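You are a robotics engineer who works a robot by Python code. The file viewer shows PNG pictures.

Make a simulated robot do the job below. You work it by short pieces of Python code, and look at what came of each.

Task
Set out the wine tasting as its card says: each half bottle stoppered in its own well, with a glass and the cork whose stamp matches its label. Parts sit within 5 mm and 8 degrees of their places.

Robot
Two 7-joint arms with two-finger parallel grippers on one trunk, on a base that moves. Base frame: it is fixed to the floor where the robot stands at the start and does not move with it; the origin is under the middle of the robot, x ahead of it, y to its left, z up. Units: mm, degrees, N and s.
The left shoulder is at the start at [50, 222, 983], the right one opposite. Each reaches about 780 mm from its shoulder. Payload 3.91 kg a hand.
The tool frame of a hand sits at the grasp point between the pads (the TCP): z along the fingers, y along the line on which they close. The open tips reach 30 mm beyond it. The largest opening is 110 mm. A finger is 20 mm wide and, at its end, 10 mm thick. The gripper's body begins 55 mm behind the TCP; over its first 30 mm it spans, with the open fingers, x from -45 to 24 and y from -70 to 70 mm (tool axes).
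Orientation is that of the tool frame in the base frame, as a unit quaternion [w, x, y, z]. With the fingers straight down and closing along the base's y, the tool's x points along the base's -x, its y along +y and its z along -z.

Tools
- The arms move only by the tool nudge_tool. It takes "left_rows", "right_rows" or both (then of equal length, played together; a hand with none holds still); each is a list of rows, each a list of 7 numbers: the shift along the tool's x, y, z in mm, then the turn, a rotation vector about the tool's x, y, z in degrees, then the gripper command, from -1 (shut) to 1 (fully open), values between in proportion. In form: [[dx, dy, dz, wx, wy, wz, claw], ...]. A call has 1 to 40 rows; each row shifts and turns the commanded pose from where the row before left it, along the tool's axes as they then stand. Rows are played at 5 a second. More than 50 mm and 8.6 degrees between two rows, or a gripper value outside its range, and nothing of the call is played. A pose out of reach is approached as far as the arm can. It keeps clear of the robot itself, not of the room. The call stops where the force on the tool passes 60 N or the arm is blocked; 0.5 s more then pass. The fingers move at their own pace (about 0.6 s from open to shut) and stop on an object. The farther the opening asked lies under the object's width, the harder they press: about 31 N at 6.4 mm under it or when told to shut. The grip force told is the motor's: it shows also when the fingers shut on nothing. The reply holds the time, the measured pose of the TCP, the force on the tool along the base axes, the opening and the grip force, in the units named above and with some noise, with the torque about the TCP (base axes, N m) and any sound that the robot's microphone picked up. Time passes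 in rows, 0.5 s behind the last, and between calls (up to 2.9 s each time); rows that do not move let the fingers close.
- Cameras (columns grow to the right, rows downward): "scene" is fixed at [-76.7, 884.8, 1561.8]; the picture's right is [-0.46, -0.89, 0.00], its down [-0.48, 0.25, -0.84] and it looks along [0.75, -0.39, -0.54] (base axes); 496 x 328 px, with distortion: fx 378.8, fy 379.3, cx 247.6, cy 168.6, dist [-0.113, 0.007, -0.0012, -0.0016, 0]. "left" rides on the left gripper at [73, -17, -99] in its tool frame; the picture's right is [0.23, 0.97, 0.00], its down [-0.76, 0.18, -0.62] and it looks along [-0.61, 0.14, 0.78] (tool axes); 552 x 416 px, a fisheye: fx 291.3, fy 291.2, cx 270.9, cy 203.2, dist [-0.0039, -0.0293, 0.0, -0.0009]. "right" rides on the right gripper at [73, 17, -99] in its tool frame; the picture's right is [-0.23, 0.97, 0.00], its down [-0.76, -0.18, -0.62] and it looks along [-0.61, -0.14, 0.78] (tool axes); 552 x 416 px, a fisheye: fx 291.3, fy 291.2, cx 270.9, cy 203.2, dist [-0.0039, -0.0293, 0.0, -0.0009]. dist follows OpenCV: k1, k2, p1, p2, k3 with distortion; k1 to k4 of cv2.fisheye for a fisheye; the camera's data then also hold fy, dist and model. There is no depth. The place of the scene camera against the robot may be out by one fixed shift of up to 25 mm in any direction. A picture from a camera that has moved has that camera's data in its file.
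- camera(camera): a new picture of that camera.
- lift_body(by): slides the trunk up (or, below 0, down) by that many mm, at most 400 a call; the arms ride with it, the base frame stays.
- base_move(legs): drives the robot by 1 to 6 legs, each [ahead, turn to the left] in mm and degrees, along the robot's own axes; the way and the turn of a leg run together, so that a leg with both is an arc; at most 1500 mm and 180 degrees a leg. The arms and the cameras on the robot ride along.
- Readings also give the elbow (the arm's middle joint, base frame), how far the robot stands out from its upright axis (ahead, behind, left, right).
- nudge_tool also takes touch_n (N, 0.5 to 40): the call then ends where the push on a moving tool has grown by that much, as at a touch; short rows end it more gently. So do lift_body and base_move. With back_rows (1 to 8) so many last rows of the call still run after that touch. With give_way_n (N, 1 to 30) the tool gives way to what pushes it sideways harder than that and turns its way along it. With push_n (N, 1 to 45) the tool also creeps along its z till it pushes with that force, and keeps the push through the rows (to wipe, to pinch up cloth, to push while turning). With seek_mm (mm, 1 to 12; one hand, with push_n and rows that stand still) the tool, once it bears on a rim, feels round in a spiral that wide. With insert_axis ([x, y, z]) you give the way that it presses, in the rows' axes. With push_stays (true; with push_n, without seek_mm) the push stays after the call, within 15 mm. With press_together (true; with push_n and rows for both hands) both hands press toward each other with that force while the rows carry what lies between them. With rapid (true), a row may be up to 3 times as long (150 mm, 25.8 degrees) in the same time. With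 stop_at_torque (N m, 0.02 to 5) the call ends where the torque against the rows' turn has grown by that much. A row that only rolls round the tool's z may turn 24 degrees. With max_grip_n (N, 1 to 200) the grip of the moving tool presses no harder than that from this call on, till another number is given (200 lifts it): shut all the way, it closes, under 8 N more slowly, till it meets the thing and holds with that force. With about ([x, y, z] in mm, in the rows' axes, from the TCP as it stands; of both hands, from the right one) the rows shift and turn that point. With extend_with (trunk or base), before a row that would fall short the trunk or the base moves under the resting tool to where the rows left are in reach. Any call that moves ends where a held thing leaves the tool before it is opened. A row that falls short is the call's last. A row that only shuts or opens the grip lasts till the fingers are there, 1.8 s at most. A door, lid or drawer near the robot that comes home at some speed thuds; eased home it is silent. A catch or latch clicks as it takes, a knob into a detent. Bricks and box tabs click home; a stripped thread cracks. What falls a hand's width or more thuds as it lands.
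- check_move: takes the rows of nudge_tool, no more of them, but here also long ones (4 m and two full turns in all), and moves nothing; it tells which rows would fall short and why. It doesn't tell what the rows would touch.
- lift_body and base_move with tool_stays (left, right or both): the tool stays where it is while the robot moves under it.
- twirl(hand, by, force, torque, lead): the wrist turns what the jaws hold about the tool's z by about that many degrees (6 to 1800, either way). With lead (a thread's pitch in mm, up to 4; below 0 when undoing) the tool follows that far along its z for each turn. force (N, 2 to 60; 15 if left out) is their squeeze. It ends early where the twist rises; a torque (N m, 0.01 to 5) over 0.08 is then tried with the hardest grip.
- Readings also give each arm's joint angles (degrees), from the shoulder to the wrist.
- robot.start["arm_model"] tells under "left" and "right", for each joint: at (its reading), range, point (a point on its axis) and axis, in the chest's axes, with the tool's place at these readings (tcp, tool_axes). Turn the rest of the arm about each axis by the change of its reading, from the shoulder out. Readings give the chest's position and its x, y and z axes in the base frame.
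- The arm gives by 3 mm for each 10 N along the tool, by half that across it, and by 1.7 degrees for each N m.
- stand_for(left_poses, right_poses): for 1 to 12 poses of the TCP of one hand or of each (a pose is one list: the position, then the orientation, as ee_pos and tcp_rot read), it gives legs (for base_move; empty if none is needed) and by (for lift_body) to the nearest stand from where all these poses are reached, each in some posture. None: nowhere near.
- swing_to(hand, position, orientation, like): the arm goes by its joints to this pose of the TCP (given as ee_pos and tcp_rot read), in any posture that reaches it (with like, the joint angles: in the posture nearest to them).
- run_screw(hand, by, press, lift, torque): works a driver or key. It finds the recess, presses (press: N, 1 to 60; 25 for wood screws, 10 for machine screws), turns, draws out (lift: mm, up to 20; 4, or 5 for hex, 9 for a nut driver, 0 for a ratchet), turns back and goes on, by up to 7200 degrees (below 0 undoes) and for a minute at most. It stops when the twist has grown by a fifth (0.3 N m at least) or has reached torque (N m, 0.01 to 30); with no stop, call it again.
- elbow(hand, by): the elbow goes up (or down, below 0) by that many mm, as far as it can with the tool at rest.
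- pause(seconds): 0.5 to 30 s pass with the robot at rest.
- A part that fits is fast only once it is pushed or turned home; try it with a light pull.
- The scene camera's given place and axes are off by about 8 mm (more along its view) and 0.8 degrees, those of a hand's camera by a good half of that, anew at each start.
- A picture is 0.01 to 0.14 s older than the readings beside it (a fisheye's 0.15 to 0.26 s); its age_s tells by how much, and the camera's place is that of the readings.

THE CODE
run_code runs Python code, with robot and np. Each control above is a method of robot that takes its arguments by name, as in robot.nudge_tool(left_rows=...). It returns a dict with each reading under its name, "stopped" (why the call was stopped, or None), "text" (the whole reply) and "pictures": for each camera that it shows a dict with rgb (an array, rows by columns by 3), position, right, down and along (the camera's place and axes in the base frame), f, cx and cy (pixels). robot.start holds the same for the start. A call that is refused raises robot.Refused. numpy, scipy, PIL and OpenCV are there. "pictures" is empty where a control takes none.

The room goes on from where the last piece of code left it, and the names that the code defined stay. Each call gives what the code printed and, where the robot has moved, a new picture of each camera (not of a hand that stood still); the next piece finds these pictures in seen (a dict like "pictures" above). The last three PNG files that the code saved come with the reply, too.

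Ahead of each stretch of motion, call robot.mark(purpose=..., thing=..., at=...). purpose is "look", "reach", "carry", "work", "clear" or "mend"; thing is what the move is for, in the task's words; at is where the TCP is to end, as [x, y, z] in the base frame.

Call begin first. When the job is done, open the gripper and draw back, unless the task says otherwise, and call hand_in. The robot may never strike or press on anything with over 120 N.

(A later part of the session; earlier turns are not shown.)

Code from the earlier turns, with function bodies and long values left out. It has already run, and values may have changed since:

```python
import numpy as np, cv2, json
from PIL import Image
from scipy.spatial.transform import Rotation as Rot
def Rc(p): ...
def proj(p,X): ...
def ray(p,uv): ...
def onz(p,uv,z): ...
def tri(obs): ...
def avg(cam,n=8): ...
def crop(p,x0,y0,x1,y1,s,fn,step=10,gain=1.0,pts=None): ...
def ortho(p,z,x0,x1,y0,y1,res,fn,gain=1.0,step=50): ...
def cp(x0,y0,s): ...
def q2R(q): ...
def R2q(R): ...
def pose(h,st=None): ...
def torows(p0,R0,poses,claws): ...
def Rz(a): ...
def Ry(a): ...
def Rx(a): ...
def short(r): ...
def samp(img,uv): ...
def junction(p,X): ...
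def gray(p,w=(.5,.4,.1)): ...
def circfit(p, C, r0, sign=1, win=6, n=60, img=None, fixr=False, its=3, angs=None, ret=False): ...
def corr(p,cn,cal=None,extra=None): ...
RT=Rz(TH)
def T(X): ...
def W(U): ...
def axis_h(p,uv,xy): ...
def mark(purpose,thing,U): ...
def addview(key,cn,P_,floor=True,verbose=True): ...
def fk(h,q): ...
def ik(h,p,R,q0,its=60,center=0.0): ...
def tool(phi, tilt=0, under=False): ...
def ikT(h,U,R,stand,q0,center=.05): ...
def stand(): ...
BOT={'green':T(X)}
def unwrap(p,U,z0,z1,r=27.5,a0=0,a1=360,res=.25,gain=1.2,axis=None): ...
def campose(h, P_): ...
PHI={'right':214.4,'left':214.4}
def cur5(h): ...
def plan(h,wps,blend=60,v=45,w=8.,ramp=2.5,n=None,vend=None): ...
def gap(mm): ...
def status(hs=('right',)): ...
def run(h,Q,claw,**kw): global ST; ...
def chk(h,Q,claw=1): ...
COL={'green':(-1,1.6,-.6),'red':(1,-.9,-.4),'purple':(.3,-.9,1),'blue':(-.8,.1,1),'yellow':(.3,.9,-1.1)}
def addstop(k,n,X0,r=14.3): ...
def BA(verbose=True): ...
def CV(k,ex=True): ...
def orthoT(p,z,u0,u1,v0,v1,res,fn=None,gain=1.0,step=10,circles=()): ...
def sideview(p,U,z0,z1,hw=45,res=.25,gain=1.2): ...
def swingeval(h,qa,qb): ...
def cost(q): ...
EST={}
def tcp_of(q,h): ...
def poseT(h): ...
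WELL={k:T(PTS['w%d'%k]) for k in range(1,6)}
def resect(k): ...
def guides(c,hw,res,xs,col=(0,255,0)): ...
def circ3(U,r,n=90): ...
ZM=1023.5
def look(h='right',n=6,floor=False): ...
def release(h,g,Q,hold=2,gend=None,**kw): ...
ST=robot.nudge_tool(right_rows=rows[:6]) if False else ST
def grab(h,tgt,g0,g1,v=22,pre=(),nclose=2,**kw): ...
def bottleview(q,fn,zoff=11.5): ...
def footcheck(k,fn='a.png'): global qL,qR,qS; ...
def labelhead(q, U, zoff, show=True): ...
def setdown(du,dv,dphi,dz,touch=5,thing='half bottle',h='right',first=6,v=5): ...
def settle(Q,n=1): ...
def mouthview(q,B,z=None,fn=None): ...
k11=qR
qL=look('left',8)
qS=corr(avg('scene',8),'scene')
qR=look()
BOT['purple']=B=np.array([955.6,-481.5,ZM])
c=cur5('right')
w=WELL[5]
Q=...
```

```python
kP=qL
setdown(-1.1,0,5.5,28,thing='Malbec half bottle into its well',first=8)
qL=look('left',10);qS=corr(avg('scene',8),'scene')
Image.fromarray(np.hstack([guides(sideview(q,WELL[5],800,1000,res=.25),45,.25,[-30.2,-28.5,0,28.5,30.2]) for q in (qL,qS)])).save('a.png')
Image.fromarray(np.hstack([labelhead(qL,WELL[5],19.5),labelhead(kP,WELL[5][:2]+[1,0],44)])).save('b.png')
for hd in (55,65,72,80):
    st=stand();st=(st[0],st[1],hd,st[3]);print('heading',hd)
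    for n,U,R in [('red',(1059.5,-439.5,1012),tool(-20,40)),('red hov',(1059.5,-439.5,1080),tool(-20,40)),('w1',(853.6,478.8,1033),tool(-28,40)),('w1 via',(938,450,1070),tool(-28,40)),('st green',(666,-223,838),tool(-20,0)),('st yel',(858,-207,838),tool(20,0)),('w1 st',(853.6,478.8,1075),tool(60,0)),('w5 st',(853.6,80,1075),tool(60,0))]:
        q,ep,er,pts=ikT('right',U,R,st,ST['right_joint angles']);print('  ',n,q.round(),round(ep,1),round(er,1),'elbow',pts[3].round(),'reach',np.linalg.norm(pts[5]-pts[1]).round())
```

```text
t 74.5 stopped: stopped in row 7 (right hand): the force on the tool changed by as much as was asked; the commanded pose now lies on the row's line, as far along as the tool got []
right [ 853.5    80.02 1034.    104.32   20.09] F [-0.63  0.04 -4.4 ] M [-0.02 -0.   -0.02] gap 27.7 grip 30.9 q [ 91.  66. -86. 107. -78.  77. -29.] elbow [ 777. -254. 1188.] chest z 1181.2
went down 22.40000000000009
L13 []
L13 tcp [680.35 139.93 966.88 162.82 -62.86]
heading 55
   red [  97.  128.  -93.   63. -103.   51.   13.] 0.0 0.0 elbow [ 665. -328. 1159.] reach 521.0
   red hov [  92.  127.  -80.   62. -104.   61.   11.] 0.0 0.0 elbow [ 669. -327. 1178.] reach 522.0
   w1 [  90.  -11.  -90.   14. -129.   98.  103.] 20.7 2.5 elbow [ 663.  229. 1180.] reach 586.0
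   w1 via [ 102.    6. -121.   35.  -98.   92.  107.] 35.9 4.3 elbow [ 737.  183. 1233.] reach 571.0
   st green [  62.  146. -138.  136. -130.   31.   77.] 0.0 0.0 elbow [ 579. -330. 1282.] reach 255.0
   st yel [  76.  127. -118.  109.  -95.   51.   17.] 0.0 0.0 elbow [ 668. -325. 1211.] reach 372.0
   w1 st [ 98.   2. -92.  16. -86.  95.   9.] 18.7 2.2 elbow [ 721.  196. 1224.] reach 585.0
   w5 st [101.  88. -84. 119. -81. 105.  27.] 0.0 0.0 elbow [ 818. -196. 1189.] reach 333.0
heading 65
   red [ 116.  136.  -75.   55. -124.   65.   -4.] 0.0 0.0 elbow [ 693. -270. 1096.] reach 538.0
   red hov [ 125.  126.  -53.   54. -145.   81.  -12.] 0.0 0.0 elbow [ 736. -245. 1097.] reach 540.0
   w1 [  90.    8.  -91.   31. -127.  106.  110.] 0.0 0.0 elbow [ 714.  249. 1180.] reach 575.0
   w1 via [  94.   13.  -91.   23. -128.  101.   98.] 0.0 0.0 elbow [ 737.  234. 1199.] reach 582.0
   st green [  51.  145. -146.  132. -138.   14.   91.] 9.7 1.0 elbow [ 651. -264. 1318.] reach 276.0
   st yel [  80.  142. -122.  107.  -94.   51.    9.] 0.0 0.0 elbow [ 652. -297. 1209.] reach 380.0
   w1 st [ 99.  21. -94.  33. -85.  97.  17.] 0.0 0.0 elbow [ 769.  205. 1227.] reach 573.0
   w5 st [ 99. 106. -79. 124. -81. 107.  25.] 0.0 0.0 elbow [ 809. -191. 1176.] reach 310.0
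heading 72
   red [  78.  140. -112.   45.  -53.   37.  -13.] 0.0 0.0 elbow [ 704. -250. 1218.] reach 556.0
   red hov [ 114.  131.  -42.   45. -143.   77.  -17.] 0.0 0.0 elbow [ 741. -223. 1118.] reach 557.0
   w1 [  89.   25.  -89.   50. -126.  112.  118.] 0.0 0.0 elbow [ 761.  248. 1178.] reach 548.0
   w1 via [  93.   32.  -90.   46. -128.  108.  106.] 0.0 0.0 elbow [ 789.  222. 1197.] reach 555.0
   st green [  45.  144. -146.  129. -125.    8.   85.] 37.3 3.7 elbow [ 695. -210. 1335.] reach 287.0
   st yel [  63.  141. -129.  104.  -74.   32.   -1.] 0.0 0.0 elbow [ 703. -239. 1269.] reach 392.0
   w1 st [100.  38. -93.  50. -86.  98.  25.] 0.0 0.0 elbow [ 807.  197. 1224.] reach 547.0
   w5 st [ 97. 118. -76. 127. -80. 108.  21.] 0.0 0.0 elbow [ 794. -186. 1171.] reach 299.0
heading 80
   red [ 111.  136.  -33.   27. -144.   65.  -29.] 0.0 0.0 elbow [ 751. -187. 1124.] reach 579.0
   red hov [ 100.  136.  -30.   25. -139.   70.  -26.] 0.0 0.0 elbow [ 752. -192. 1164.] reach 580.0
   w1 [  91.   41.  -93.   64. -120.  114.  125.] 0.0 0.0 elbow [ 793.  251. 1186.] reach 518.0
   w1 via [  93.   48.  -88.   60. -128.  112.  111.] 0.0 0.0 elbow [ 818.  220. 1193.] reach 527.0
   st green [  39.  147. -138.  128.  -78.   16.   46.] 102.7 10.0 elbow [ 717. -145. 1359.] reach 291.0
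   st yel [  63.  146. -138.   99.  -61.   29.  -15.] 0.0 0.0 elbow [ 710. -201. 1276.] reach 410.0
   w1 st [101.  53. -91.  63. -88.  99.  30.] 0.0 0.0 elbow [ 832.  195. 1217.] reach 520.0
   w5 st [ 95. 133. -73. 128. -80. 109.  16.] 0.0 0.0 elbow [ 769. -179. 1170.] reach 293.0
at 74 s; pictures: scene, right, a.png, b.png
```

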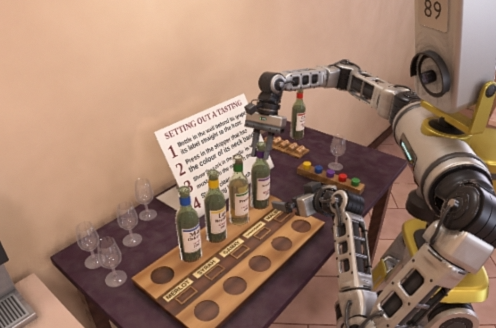

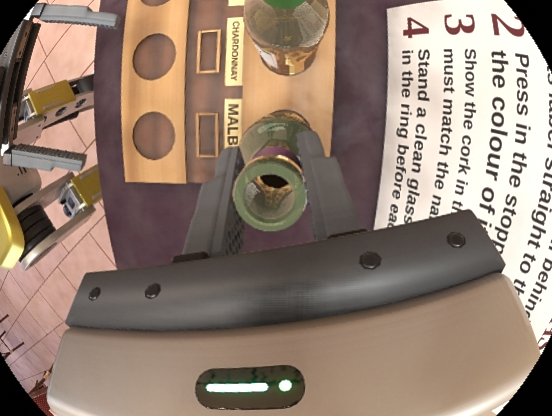

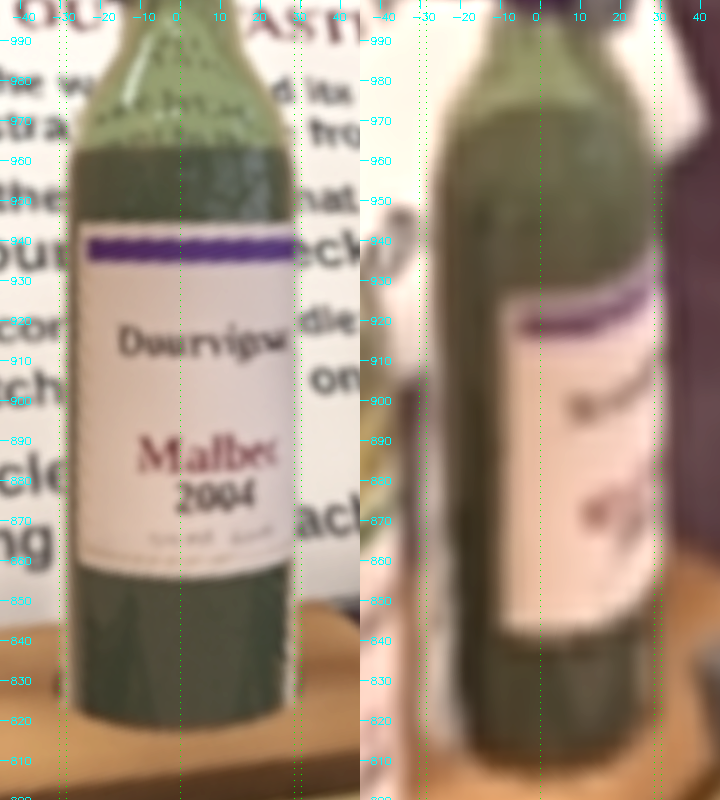

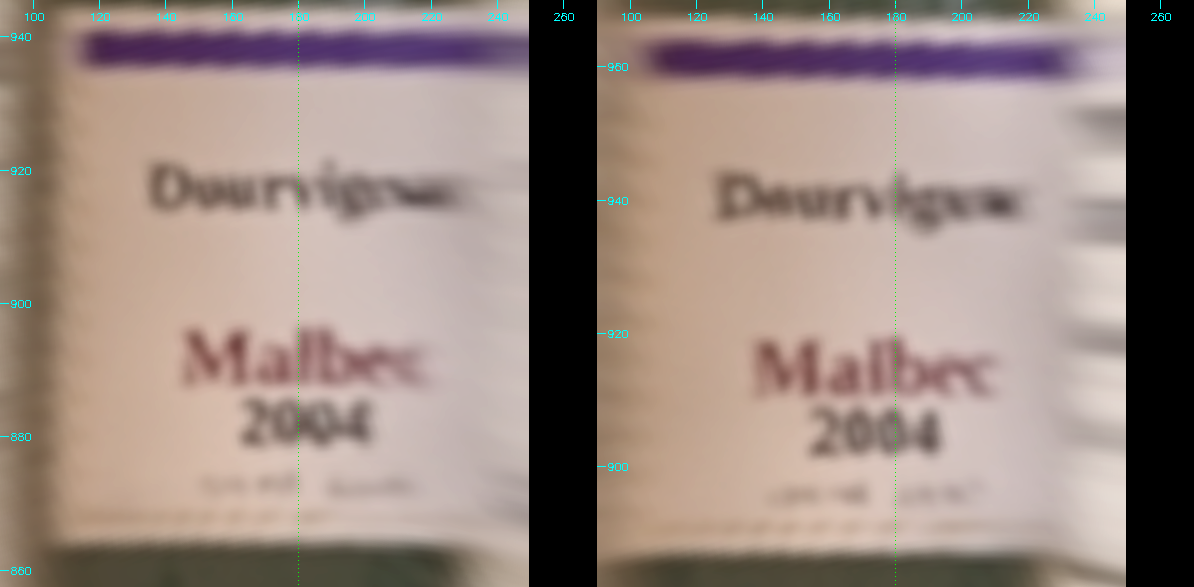

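```python
B=BOT['red'];c=cur5('right')
Q=plan('right',[(c[0],c[1]-5,1118,c[3]-5,20),(B[0]-45,B[1]+60,1112,16,42),(B[0],B[1],1075,8,45)],blend=[35,70],ramp=2)
chk('right',Q)
mark('reach','Merlot half bottle (red neck band)',(B[0],B[1],1016))
release('right',60,settle(Q))
qR=look()
Image.fromarray(np.hstack([mouthview(qR,B),unwrap(k11,B,830,940,r=28.6,a0=100,a1=270,res=.2,gain=1.1)])).save('a.png')
```

```text
17 every row is in reach
t 79.0 stopped: None []
right [1059.82 -441.8  1074.6     8.     44.88] F [-0.78 -0.33  0.  ] M [-0.02 -0.01  0.  ] gap 59.9 grip 0.2 q [ 96. 101. -87.  55. -79.  55. -24.] elbow [ 650. -387. 1180.] chest z 1179.6
R16 []
R16 tcp [1060.11 -440.6  1074.35    8.09   44.91]
at 79 s; pictures: scene, right, a.png
```

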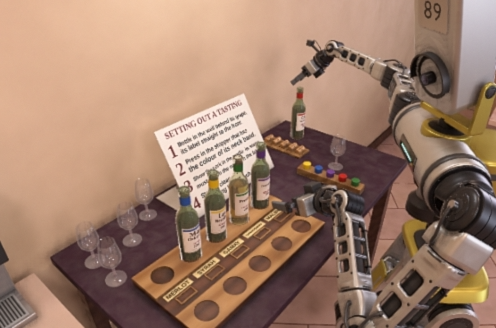

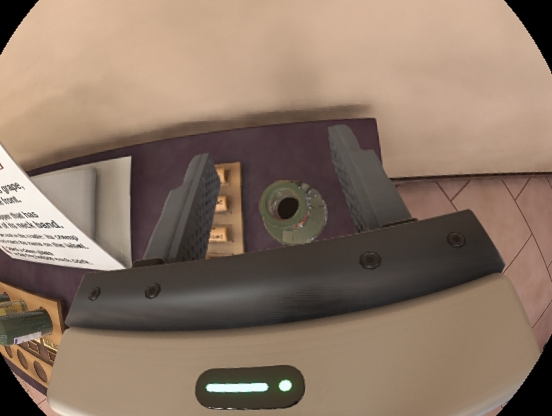

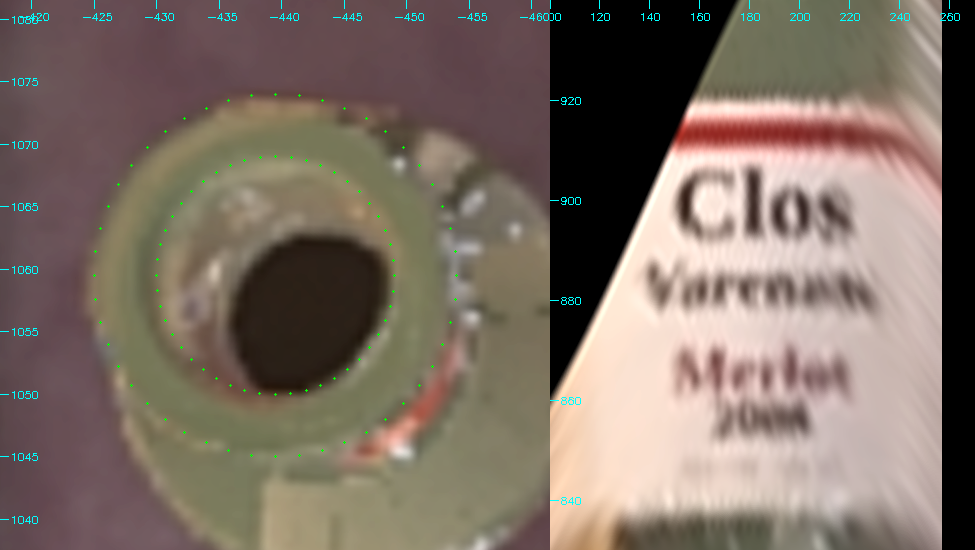

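```python
BOT['red']=B=np.array([1059.3,-439.0,ZM])
mark('reach','Merlot half bottle (red neck band)',(B[0],B[1],1016))
grab('right',(B[0],B[1],1016,8,45),58,42)
assert 26<ST['right_finger_gap']<31 and not ST['stopped']
qR=look();bottleview(qR,'b.png',zoff=7.5)
c=cur5('right');w=WELL[1];mark('carry','Merlot half bottle to its well',(w[0],w[1],1036))
Q=plan('right',[(c[0]-5,c[1]+5,1092,8,45),(885,-245,1092,-10,45)],blend=[30],v=38)
print('clear',[np.linalg.norm(Q[:,:2]-np.array(o_),axis=1).min().round() for o_ in ((797,-323),(985,-168))]);chk('right',Q,-1)
run('right',Q,-1)
ax=T([ST['robot x, y, heading'][0],ST['robot x, y, heading'][1],0]);c=cur5('right')
for a_ in (0,7,14,21): print(a_,ax+Rz(a_)@(c[:3]-ax), ax+Rz(a_)@(cur5('left')[:3]-ax))
```

```text
t 80.9 stopped: None []
right [1058.33 -438.05 1016.7     7.91   45.18] F [-0.02 -0.32 -0.3 ] M [ 0.02 -0.03 -0.02] gap 28.5 grip 31.8 q [ 93. 102. -99.  57. -68.  43. -28.] elbow [ 648. -383. 1174.] chest z 1179.6
R17 []
R17 tcp [1058.86 -439.48 1015.39    8.03   45.09]
clear [np.float64(118.0), np.float64(126.0)]
11 every row is in reach
t 83.5 stopped: None []
right [ 886.07 -242.46 1092.4    -9.83   44.8 ] F [ 0.29 -0.34 -5.9 ] M [0.04 0.01 0.03] gap 28.5 grip 31.1 q [  94.  122.  -82.  134. -121.   75.   59.] elbow [ 548. -412. 1180.] chest z 1183.5
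0 [ 886.07 -242.46 1092.4 ] [679.79 139.27 967.5 ]
7 [ 915.81 -174.46 1092.4 ] [664.54 179.28 967.5 ]
14 [ 937.04 -103.34 1092.4 ] [644.54 217.14 967.5 ]
21 [ 949.44  -30.17 1092.4 ] [620.07 252.27 967.5 ]
at 84 s; pictures: scene, right, b.png
```

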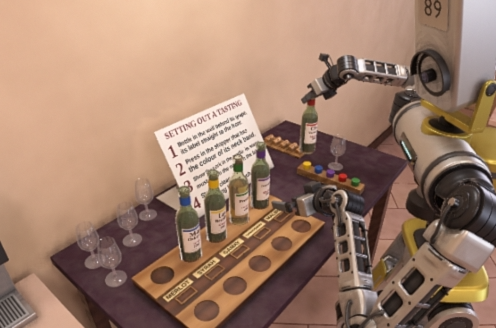

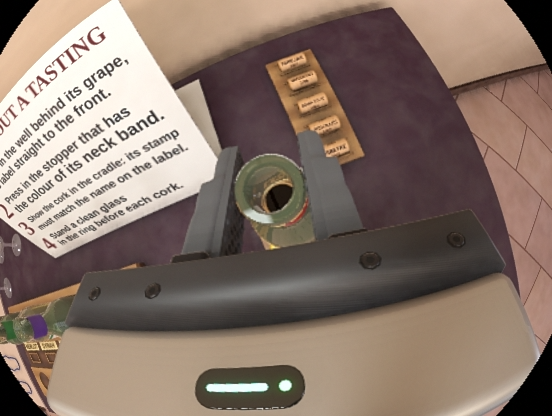

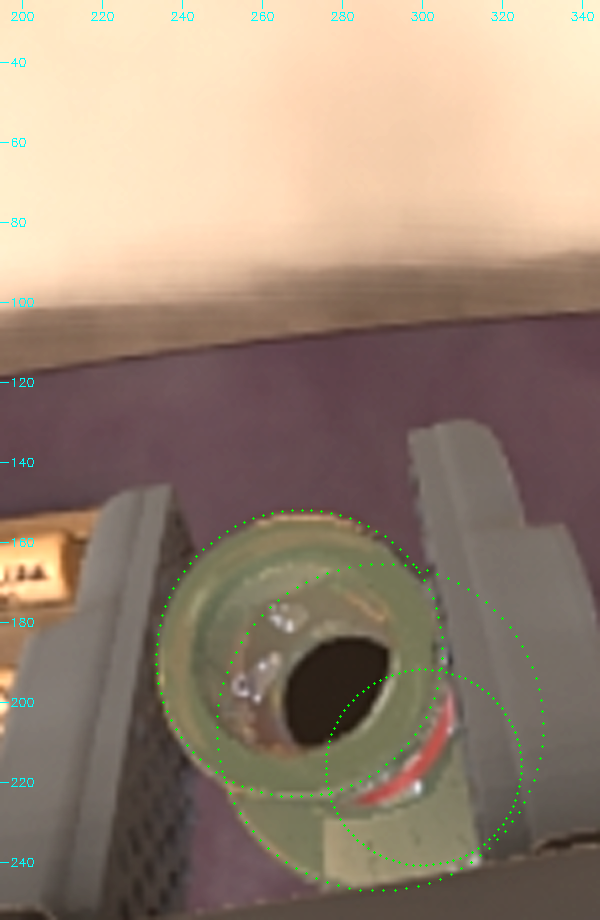

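```python
kC=look(n=10)
orthoT(kC,828,930,1150,-375,-265,.2,'a.png',gain=1.1,step=20)
w=WELL[1];mark('carry','Merlot half bottle to its well',(w[0],w[1],1036))
ST=robot.base_move(legs=[[0,21]]);PHI['right']+=21;PHI['left']+=21;status(('right','left'));print(stand())
c=cur5('right')
Q=plan('right',[(940,100,1092,8,45),(938,452,1088,3,45),(w[0],w[1],1058,2.5,45)],blend=[60,50],v=38)
print('clear',[np.linalg.norm(Q[:,:2]-WELL[k][:2],axis=1).min().round() for k in (2,3,4,5)]);chk('right',Q,-1)
```

```text
R18 []
R18 tcp [ 887.89 -242.46 1092.8    -9.69   44.87]
t 85.1 stopped: None []
right [ 952.04  -31.52 1092.3    11.13   44.83] F [-0.51  0.86 -5.5 ] M [-0.01  0.01 -0.02] gap 28.5 grip 31.2 q [  94.  122.  -82.  134. -121.   75.   59.] elbow [ 696. -312. 1179.] chest z 1183.5
left [622.5  253.12 967.7  183.57 -62.92] F [-0.3  -0.74  0.  ] M [0.01 0.02 0.01] gap 109.8 grip 0.0 q [ 28.  17. -68. 128.   4. -64.  33.] elbow [218. 360. 936.] chest z 1183.5
(np.float64(347.00310401414254), np.float64(36.23776765406795), np.float64(55.307913887115205), np.float64(1183.5))
clear [np.float64(86.0), np.float64(86.0), np.float64(86.0), np.float64(90.0)]
18 every row is in reach
at 85 s; pictures: scene, right, left, a.png
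```

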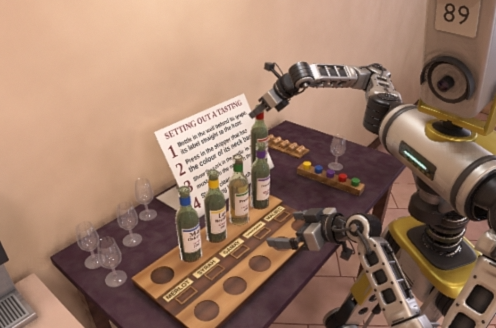

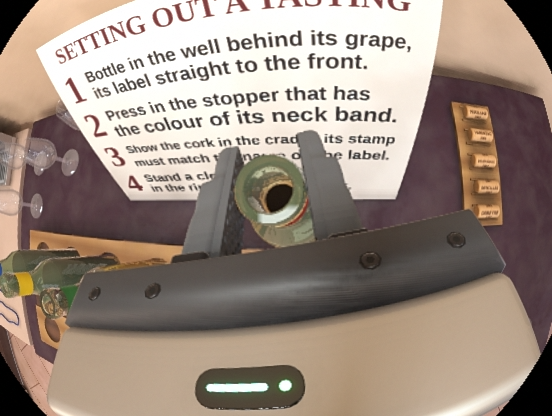

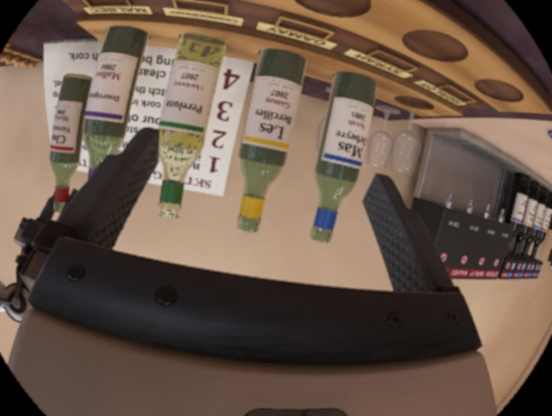

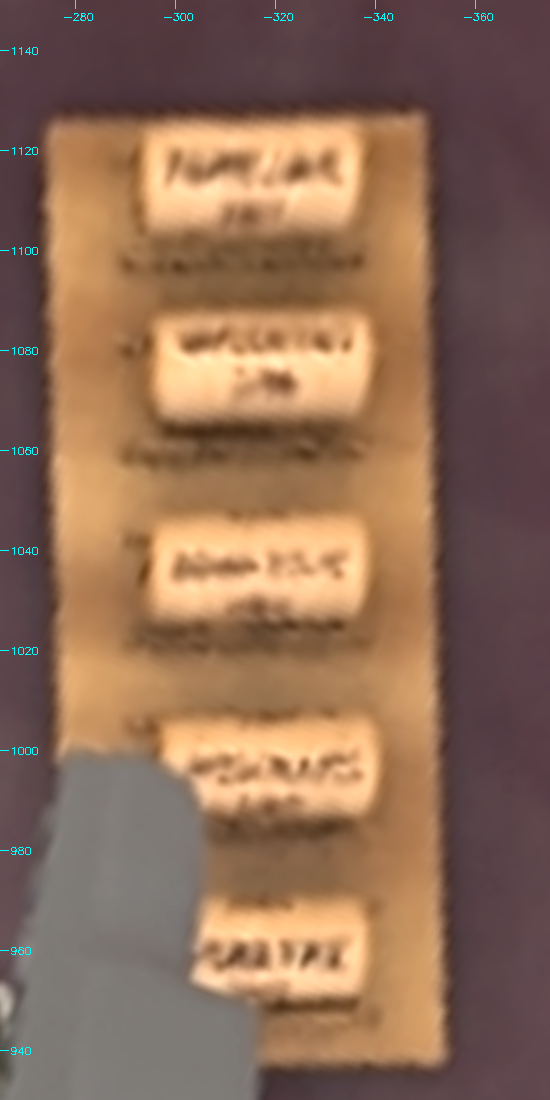

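```python
run('right',settle(Q),-1)
footcheck(1)
```

```text
t 89.3 stopped: None []
right [ 853.15  479.75 1060.3     2.57   44.68] F [-0.39  0.37 -6.1 ] M [ 0.02 -0.04  0.  ] gap 28.5 grip 31.0 q [  90.    8.  -86.   51. -138.   96.   92.] elbow [ 743.  187. 1185.] chest z 1183.2
R19 []
R19 tcp [ 852.06  478.25 1059.97    2.59   44.75]
L14 [('r1', [3.1, 5.4], 30.1), ('r2', [3.3, 3.9], 30.2)]
L14 ex [-0.44 -0.95 -0.35  0.22 -0.04 -0.11] res 0.21
L14 tcp [621.93 252.19 965.54 183.72 -62.76]
tcp-well [ -1.58  -0.52 231.31] bearing of left cam -144.17419349010413
at 89 s; pictures: scene, right, a.png, b.png
```

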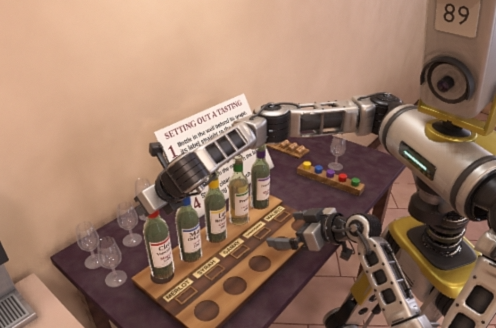

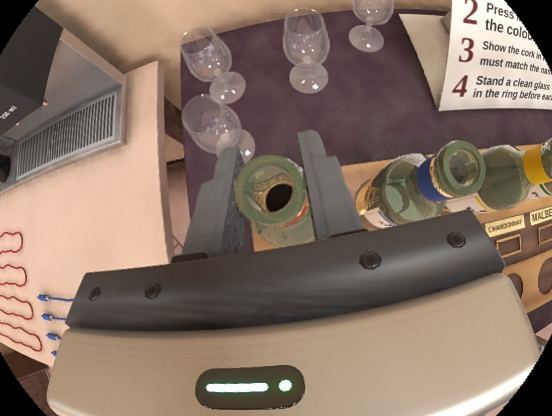

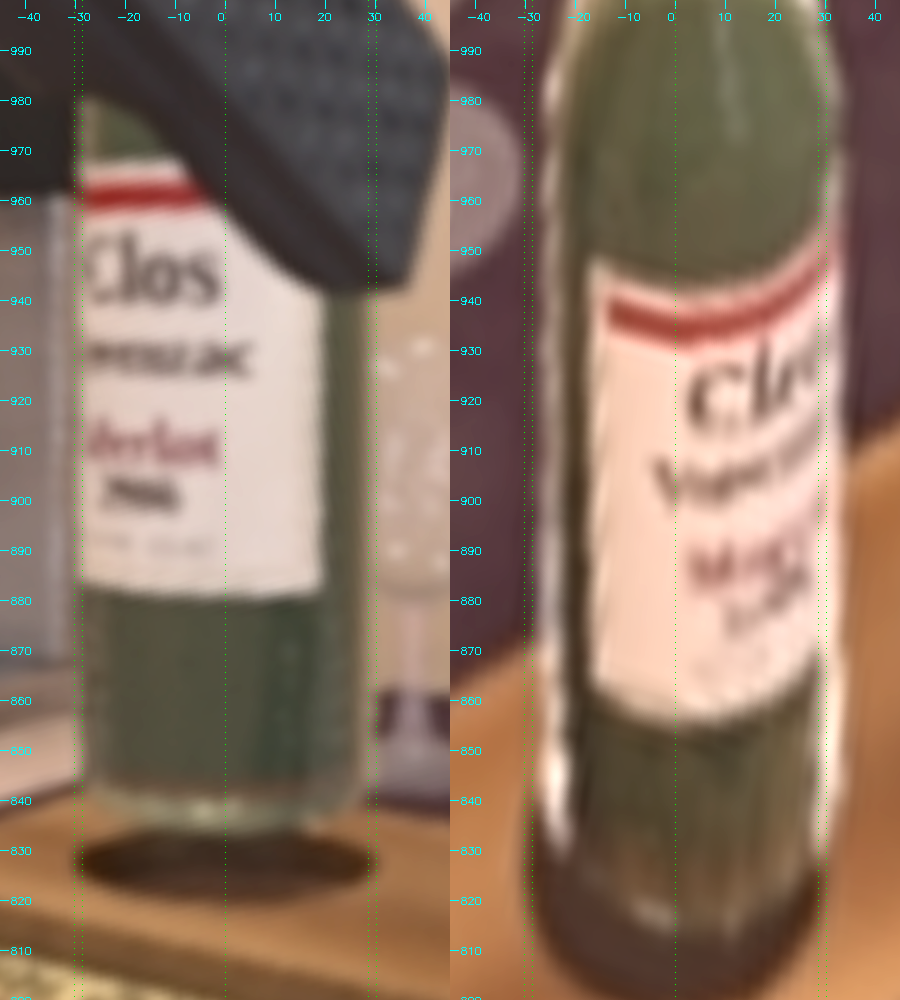

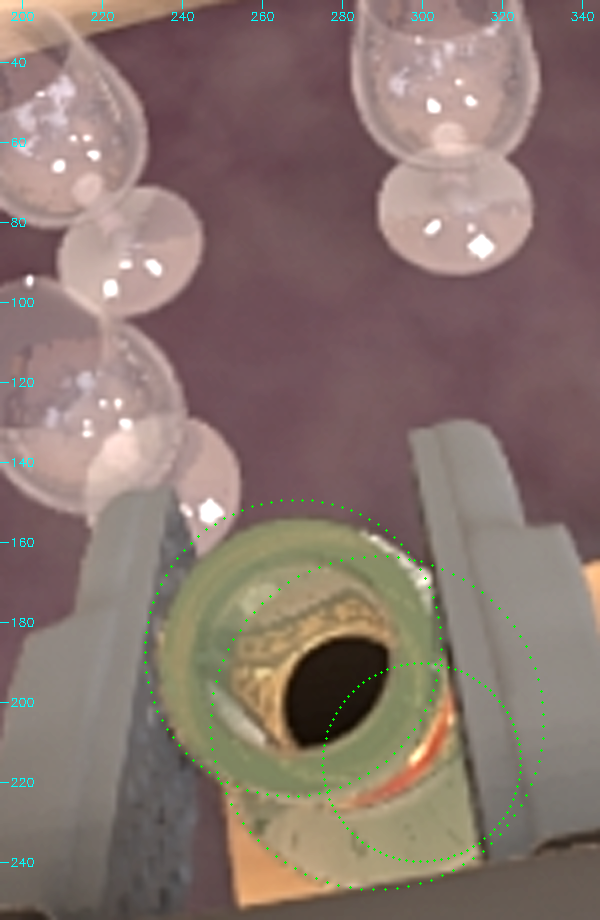

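```python
kG=qR
setdown(3.0,1.4,0,29,thing='Merlot half bottle into its well',first=8)
qL=look('left',10);qS=corr(avg('scene',8),'scene')
Image.fromarray(np.hstack([guides(sideview(q,WELL[1],800,1000,res=.25),45,.25,[-30.2,-28.5,0,28.5,30.2]) for q in (qL,qS)])).save('a.png')
# stoppers from the best earlier pictures
ims=[]
for k in ('R11','R12','R4'):
    q=CV(k);ims.append(orthoT(q,844,630,900,-255,-175,.25,gain=1.2,step=20))
Image.fromarray(np.hstack(ims)).save('b.png')
Image.fromarray(np.hstack([sideview(CV(k),(858,-207),795,860,hw=30,res=.12) for k in ('L4','R4')]+[sideview(CV('L4'),(810,-211),795,860,hw=30,res=.12)])).save('c.png')
```

```text
t 91.2 stopped: stopped in row 6 (right hand): the force on the tool changed by as much as was asked; the commanded pose now lies on the row's line, as far along as the tool got []
right [ 856.31  480.61 1036.8     2.55   44.88] F [ 0.09 -0.04 -2.3 ] M [-0.03 -0.06 -0.01] gap 28.5 grip 31.2 q [  87.    7.  -87.   50. -138.   94.   94.] elbow [ 744.  188. 1170.] chest z 1183.1
went down 23.5
L15 [('r1', [3.2, 6.1], 30.1), ('r2', [3.3, 4.2], 30.3)]
L15 ex [-0.5  -1.04 -0.29  0.23 -0.05 -0.15] res 0.19
L15 tcp [621.76 252.01 965.35 183.71 -62.75]
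at 91 s; pictures: scene, right, a.png, b.png, c.png
```

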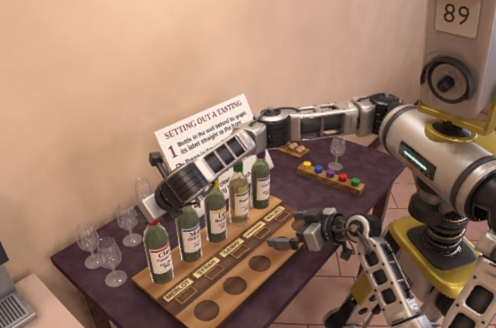

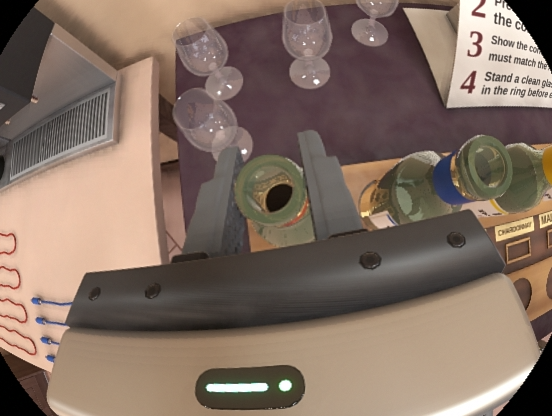

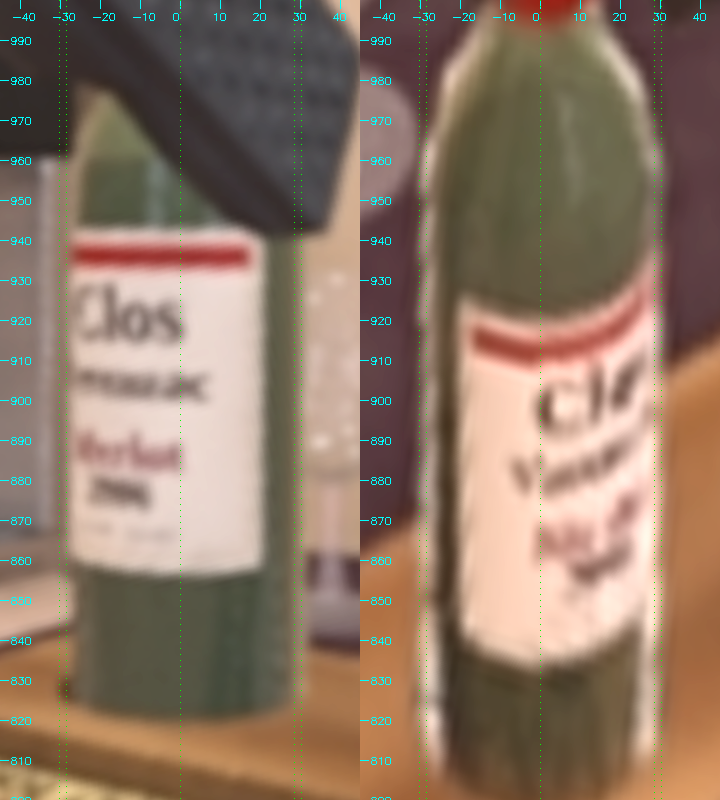

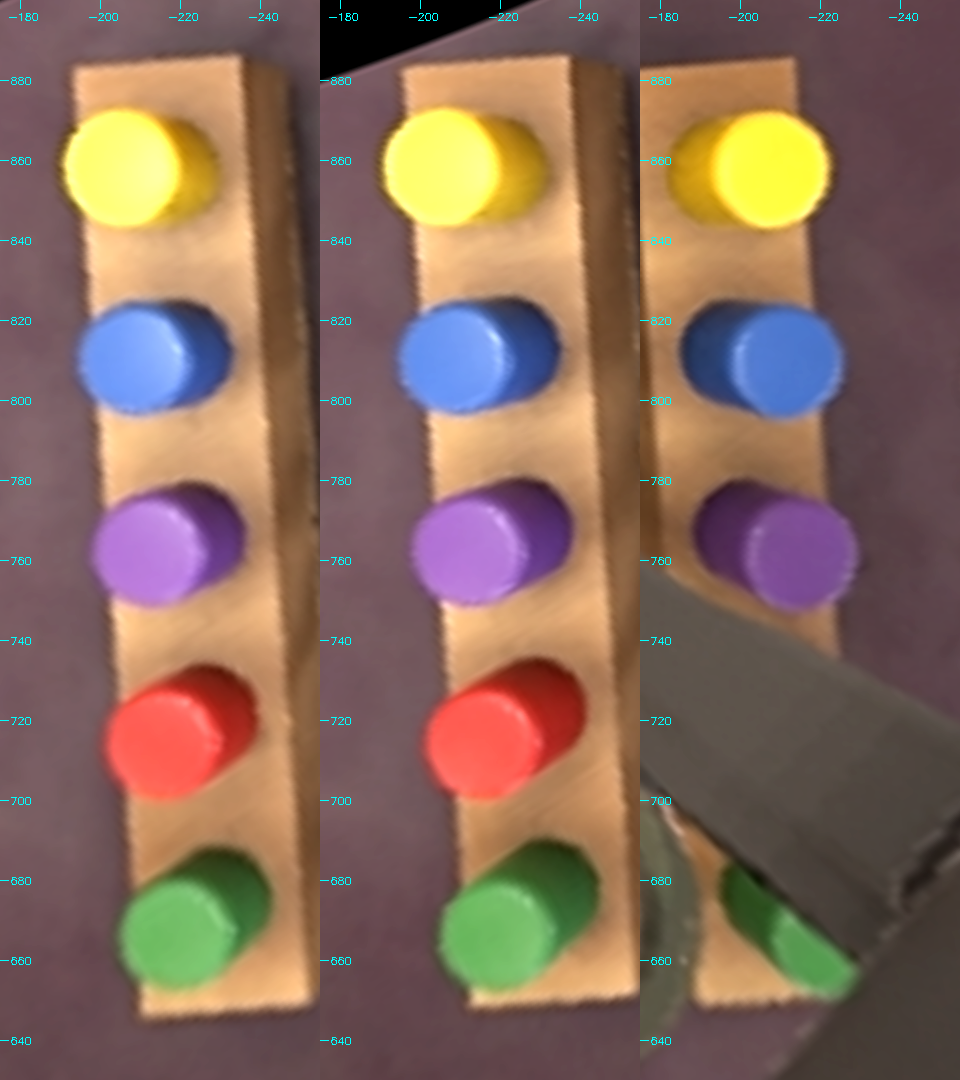

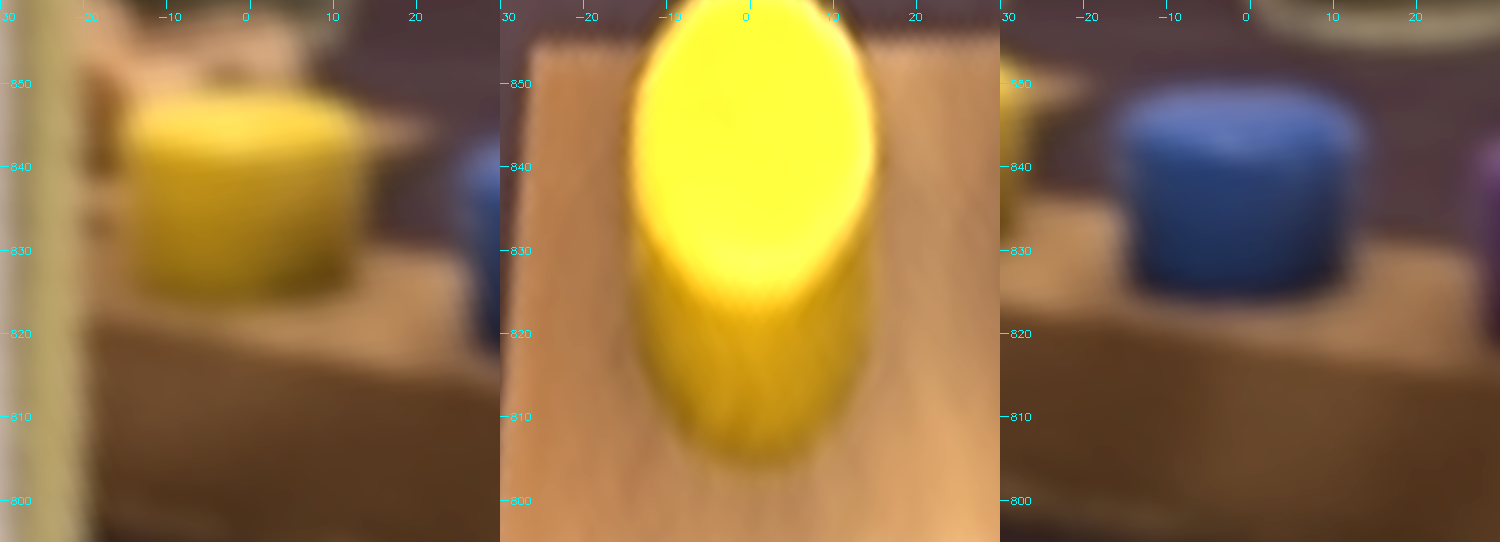

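```python
STP={'yellow':np.array([858,-206.5,845.5]),'blue':np.array([810,-209.7,845.5]),'purple':np.array([762,-213.8,845.5]),'red':np.array([714.3,-216.8,845.5]),'green':np.array([666.5,-220,845.5])}
s_=STP['yellow'];c=cur5('right')
Q=plan('right',[(c[0]-12,c[1],1122,c[3],42),(s_[0],-120,1122,4,3),(s_[0],s_[1],1000,4,0),(s_[0],s_[1],900,4,0)],blend=[35,80,50],ramp=2)
chk('right',Q)
mark('reach','yellow stopper',(s_[0],s_[1],859))
release('right',60,settle(Q),gend=48)
qR=look()
def capfit(q,n,X):
    img=q['rgb'].astype(float)@np.array(COL[n]) if n!='yellow' else gray(q,(.3,.6,.1))
    return circfit(q,W(X),14,sign=-1,win=4,img=img,ret=True)
def capview(q,X,fn=None): return orthoT(q,X[2],X[0]-22,X[0]+22,X[1]-22,X[1]+22,.1,fn,gain=1.1,step=5,circles=[(X[0],X[1],14)])
Image.fromarray(np.hstack([capview(qR,STP[n]) for n in ('yellow','blue','purple')])).save('a.png')
```

```text
23 every row is in reach
t 97.2 stopped: None []
right [ 857.46 -207.05  898.7     4.05    0.05] F [-0.61  0.36 -0.1 ] M [-0.03  0.01  0.  ] gap 48.3 grip 0.1 q [  91.  138. -109.  114.  -98.   73.   29.] elbow [ 618. -341. 1177.] chest z 1183.0
R20 []
R20 tcp [ 856.85 -207.39  897.3     4.17    0.12]
at 97 s; pictures: scene, right, a.png
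```

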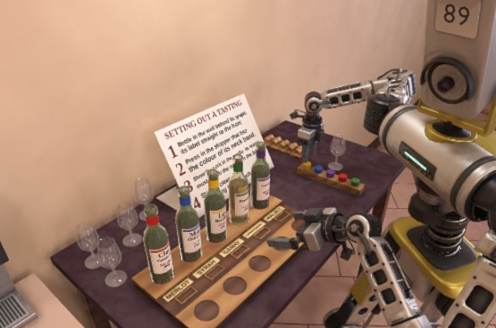

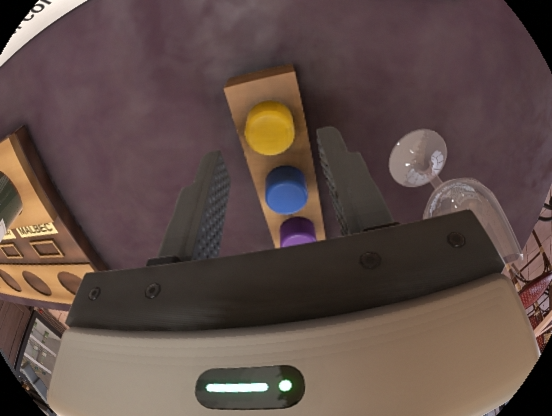

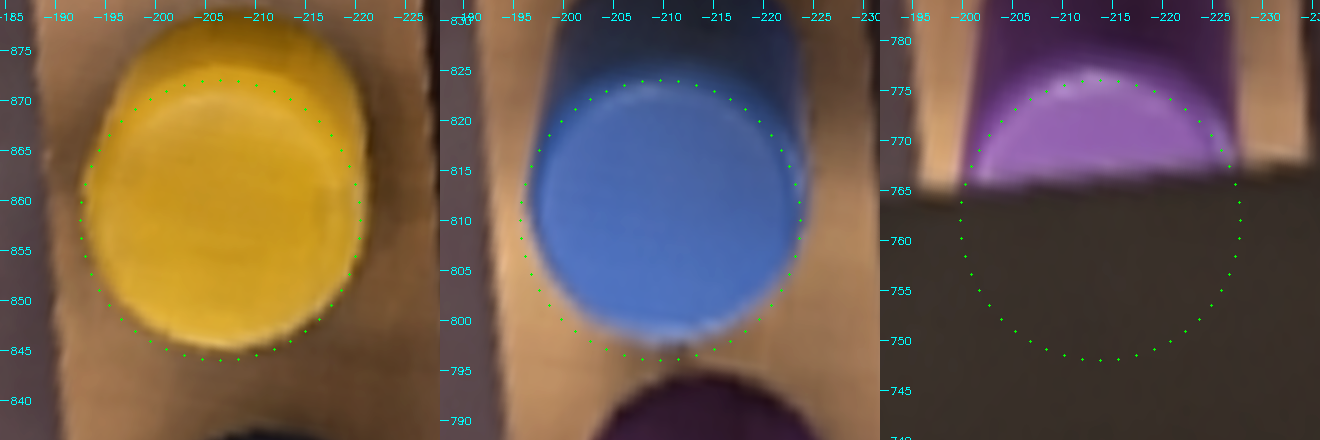

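```python
def est_avg(h='right'):
    p,R=pose(h);p=T(p);R=RT.T@R;pv,Rv=poseT(h)
    EST[h]=(ST['time'],((p+pv)/2,Rot.from_matrix([R,Rv]).mean().as_matrix()))
STP['yellow']=s_=np.array([858.2,-206.8,845.3]);STP['blue']=np.array([810.6,-210.2,845.3]);k20=qR
c=cur5('right');EST['right'][1][0][2]=898
mark('reach','yellow stopper',(s_[0],s_[1],859))
grab('right',(s_[0],s_[1],859,4,0),48,40,v=16)
assert 24<ST['right_finger_gap']<31 and not ST['stopped']
qR=look();crop(qR,195,60,345,255,5,'b.png',step=20,gain=1.3)
w=WELL[3];c=cur5('right')
mark('carry','yellow stopper to the Gamay',(w[0],w[1],1076))
Q=plan('right',[(c[0],c[1],990,4,0),(856,-70,1138,18,0),(w[0],w[1]-10,1138,44,0),(w[0],w[1]+1,1122,45,0)],blend=[60,70,12],v=42,ramp=3)
chk('right',Q,-1)
run('right',settle(Q),-1)
qR=look();qL=look('left',10)
crop(qR,195,60,345,255,5,'a.png',step=20,gain=1.3)
Image.fromarray(guides(sideview(qL,w,1020,1130,hw=40,res=.12),40,.12,[-14.5,0,14.5])).save('c.png')
```

```text
t 99.2 stopped: None []
right [ 858.4  -206.36  859.5     3.71   -0.09] F [ 0.13 -0.48  0.6 ] M [-0.02 -0.01  0.02] gap 27.5 grip 31.6 q [  92.  135. -117.  111. -101.   67.   30.] elbow [ 628. -338. 1165.] chest z 1183.0
R21 []
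R21 tcp [ 857.84 -207.62  859.36    3.64    0.06]
20 every row is in reach
t 103.7 stopped: None []
right [ 852.    283.51 1121.2    45.27   -0.48] F [ 0.22  0.02 -0.4 ] M [-0.01  0.   -0.04] gap 27.5 grip 31.2 q [-45. 142.  43.  84. -54.  81.  38.] elbow [ 802.    2. 1345.] chest z 1183.1
R22 [('r1', [-1.2, 2.5], 30.2), ('r2', [-0.5, 2.9], 30.2)]
R22 ex [ 0.48  0.12  0.1  -0.07  0.23  0.1 ] res 0.27
R22 tcp [ 852.16  282.83 1121.75   45.39   -0.51]
L16 [('r1', [3.3, 5.6], 30.1), ('r2', [3.5, 4.1], 30.2)]
L16 ex [-0.56 -0.97 -0.41  0.23 -0.03 -0.11] res 0.24
L16 tcp [621.59 251.88 965.87 183.73 -62.77]
at 104 s; pictures: scene, right, b.png, a.png, c.png
```

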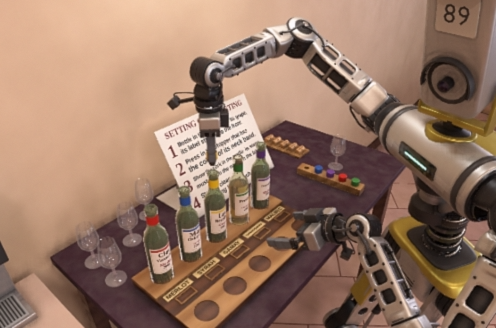

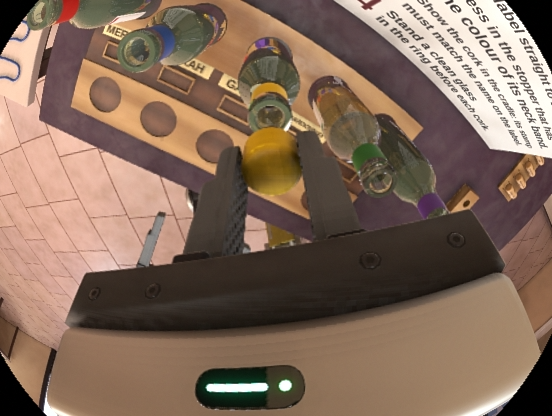

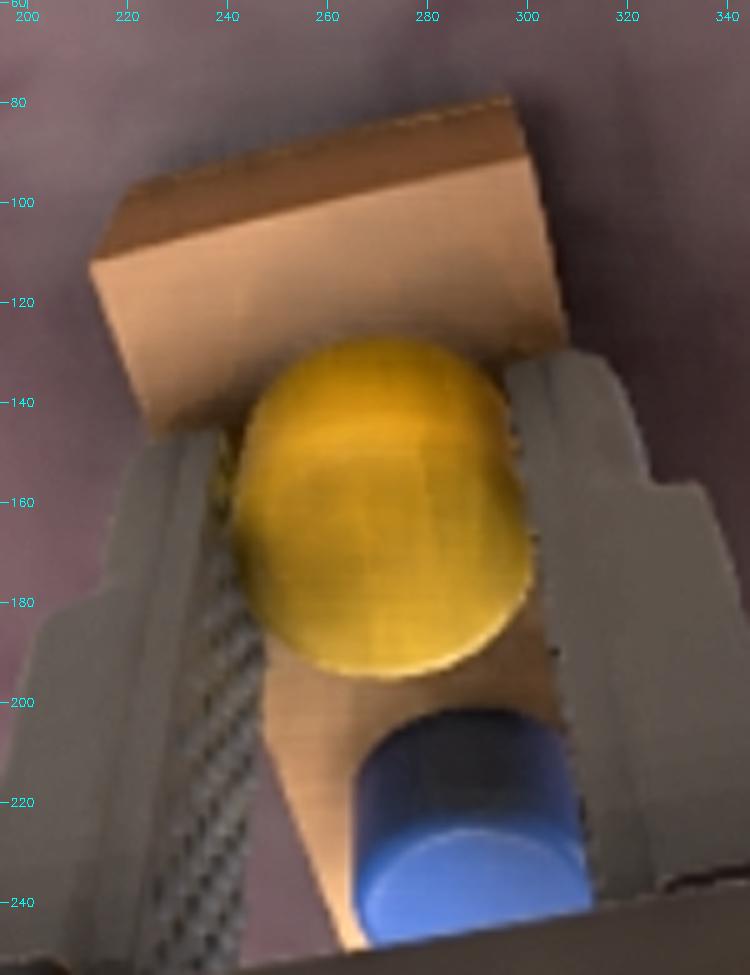

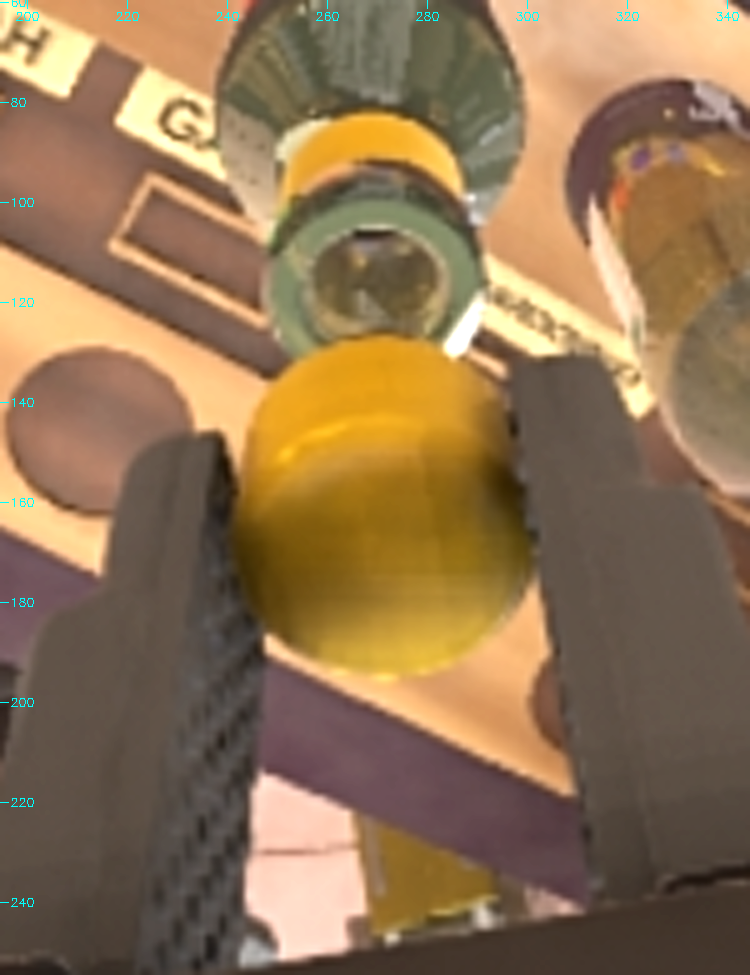

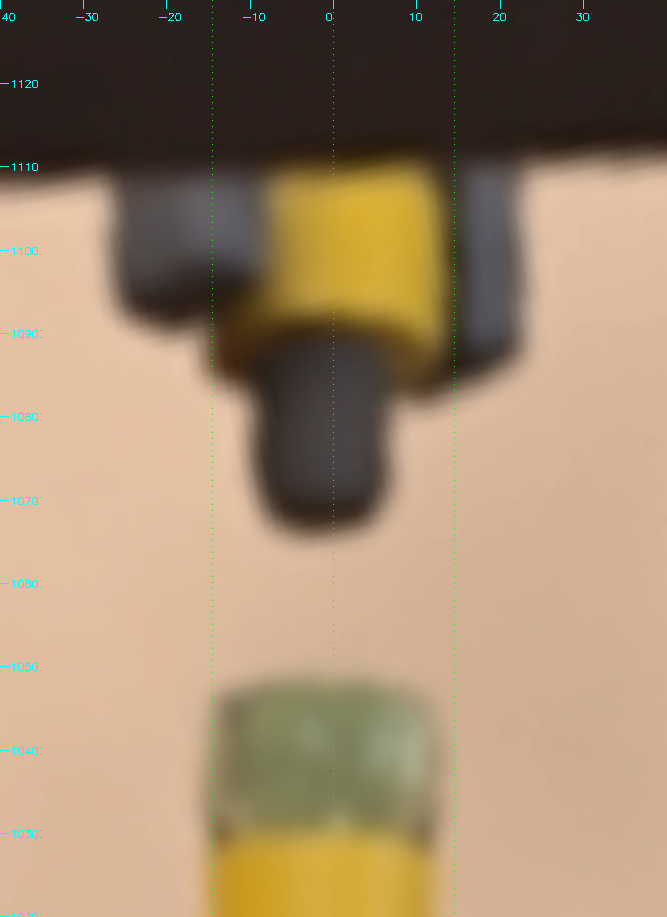

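```python
def stopview(k,M,off=(0,0),fn='a.png',zc=13.7,t=0):
    p,R=poseT('right');ax=np.array([np.sin(np.radians(t))*-1,0,np.cos(np.radians(t))])
    G=p+R@np.array([off[0],off[1],0])+R@np.array([0,0,zc]) if t==0 else p+R@np.array([off[0],off[1],23.5])-R@ax*7.3
    d=R@ax;e1_=R[:,1];e2_=np.cross(d,e1_);an=np.linspace(0,6.283,60,endpoint=False)[:,None]
    ring=lambda s,r: proj(qR,W(G+d*s+r*(np.cos(an)*e1_+np.sin(an)*e2_)))
    A=crop(qR,225,85,325,215,6,None,step=20,gain=1.3,pts=np.vstack([ring(0,12.7),ring(19.3,14)]))
    B=orthoT(qR,M[2],M[0]-24,M[0]+24,M[1]-24,M[1]+24,48/780,gain=1.3,step=5,circles=[(M[0],M[1],14.3),(M[0],M[1],9.3)])
    Image.fromarray(np.hstack([A,B[:780]])).save(fn);tip=G+d*39
    print('plug tip',tip,'mouth',M);return tip
ZB=1043.5
stopview(3,np.array([WELL[3][0],WELL[3][1]+1,ZB]))
Image.fromarray(np.hstack([mouthview(qR,np.array([WELL[k][0],WELL[k][1],ZB])) for k in (2,4)])).save('b.png')
```

```text
plug tip [ 852.07  282.26 1069.05] mouth [ 853.73  280.5  1043.5 ]
at 104 s; pictures: a.png, b.png
```

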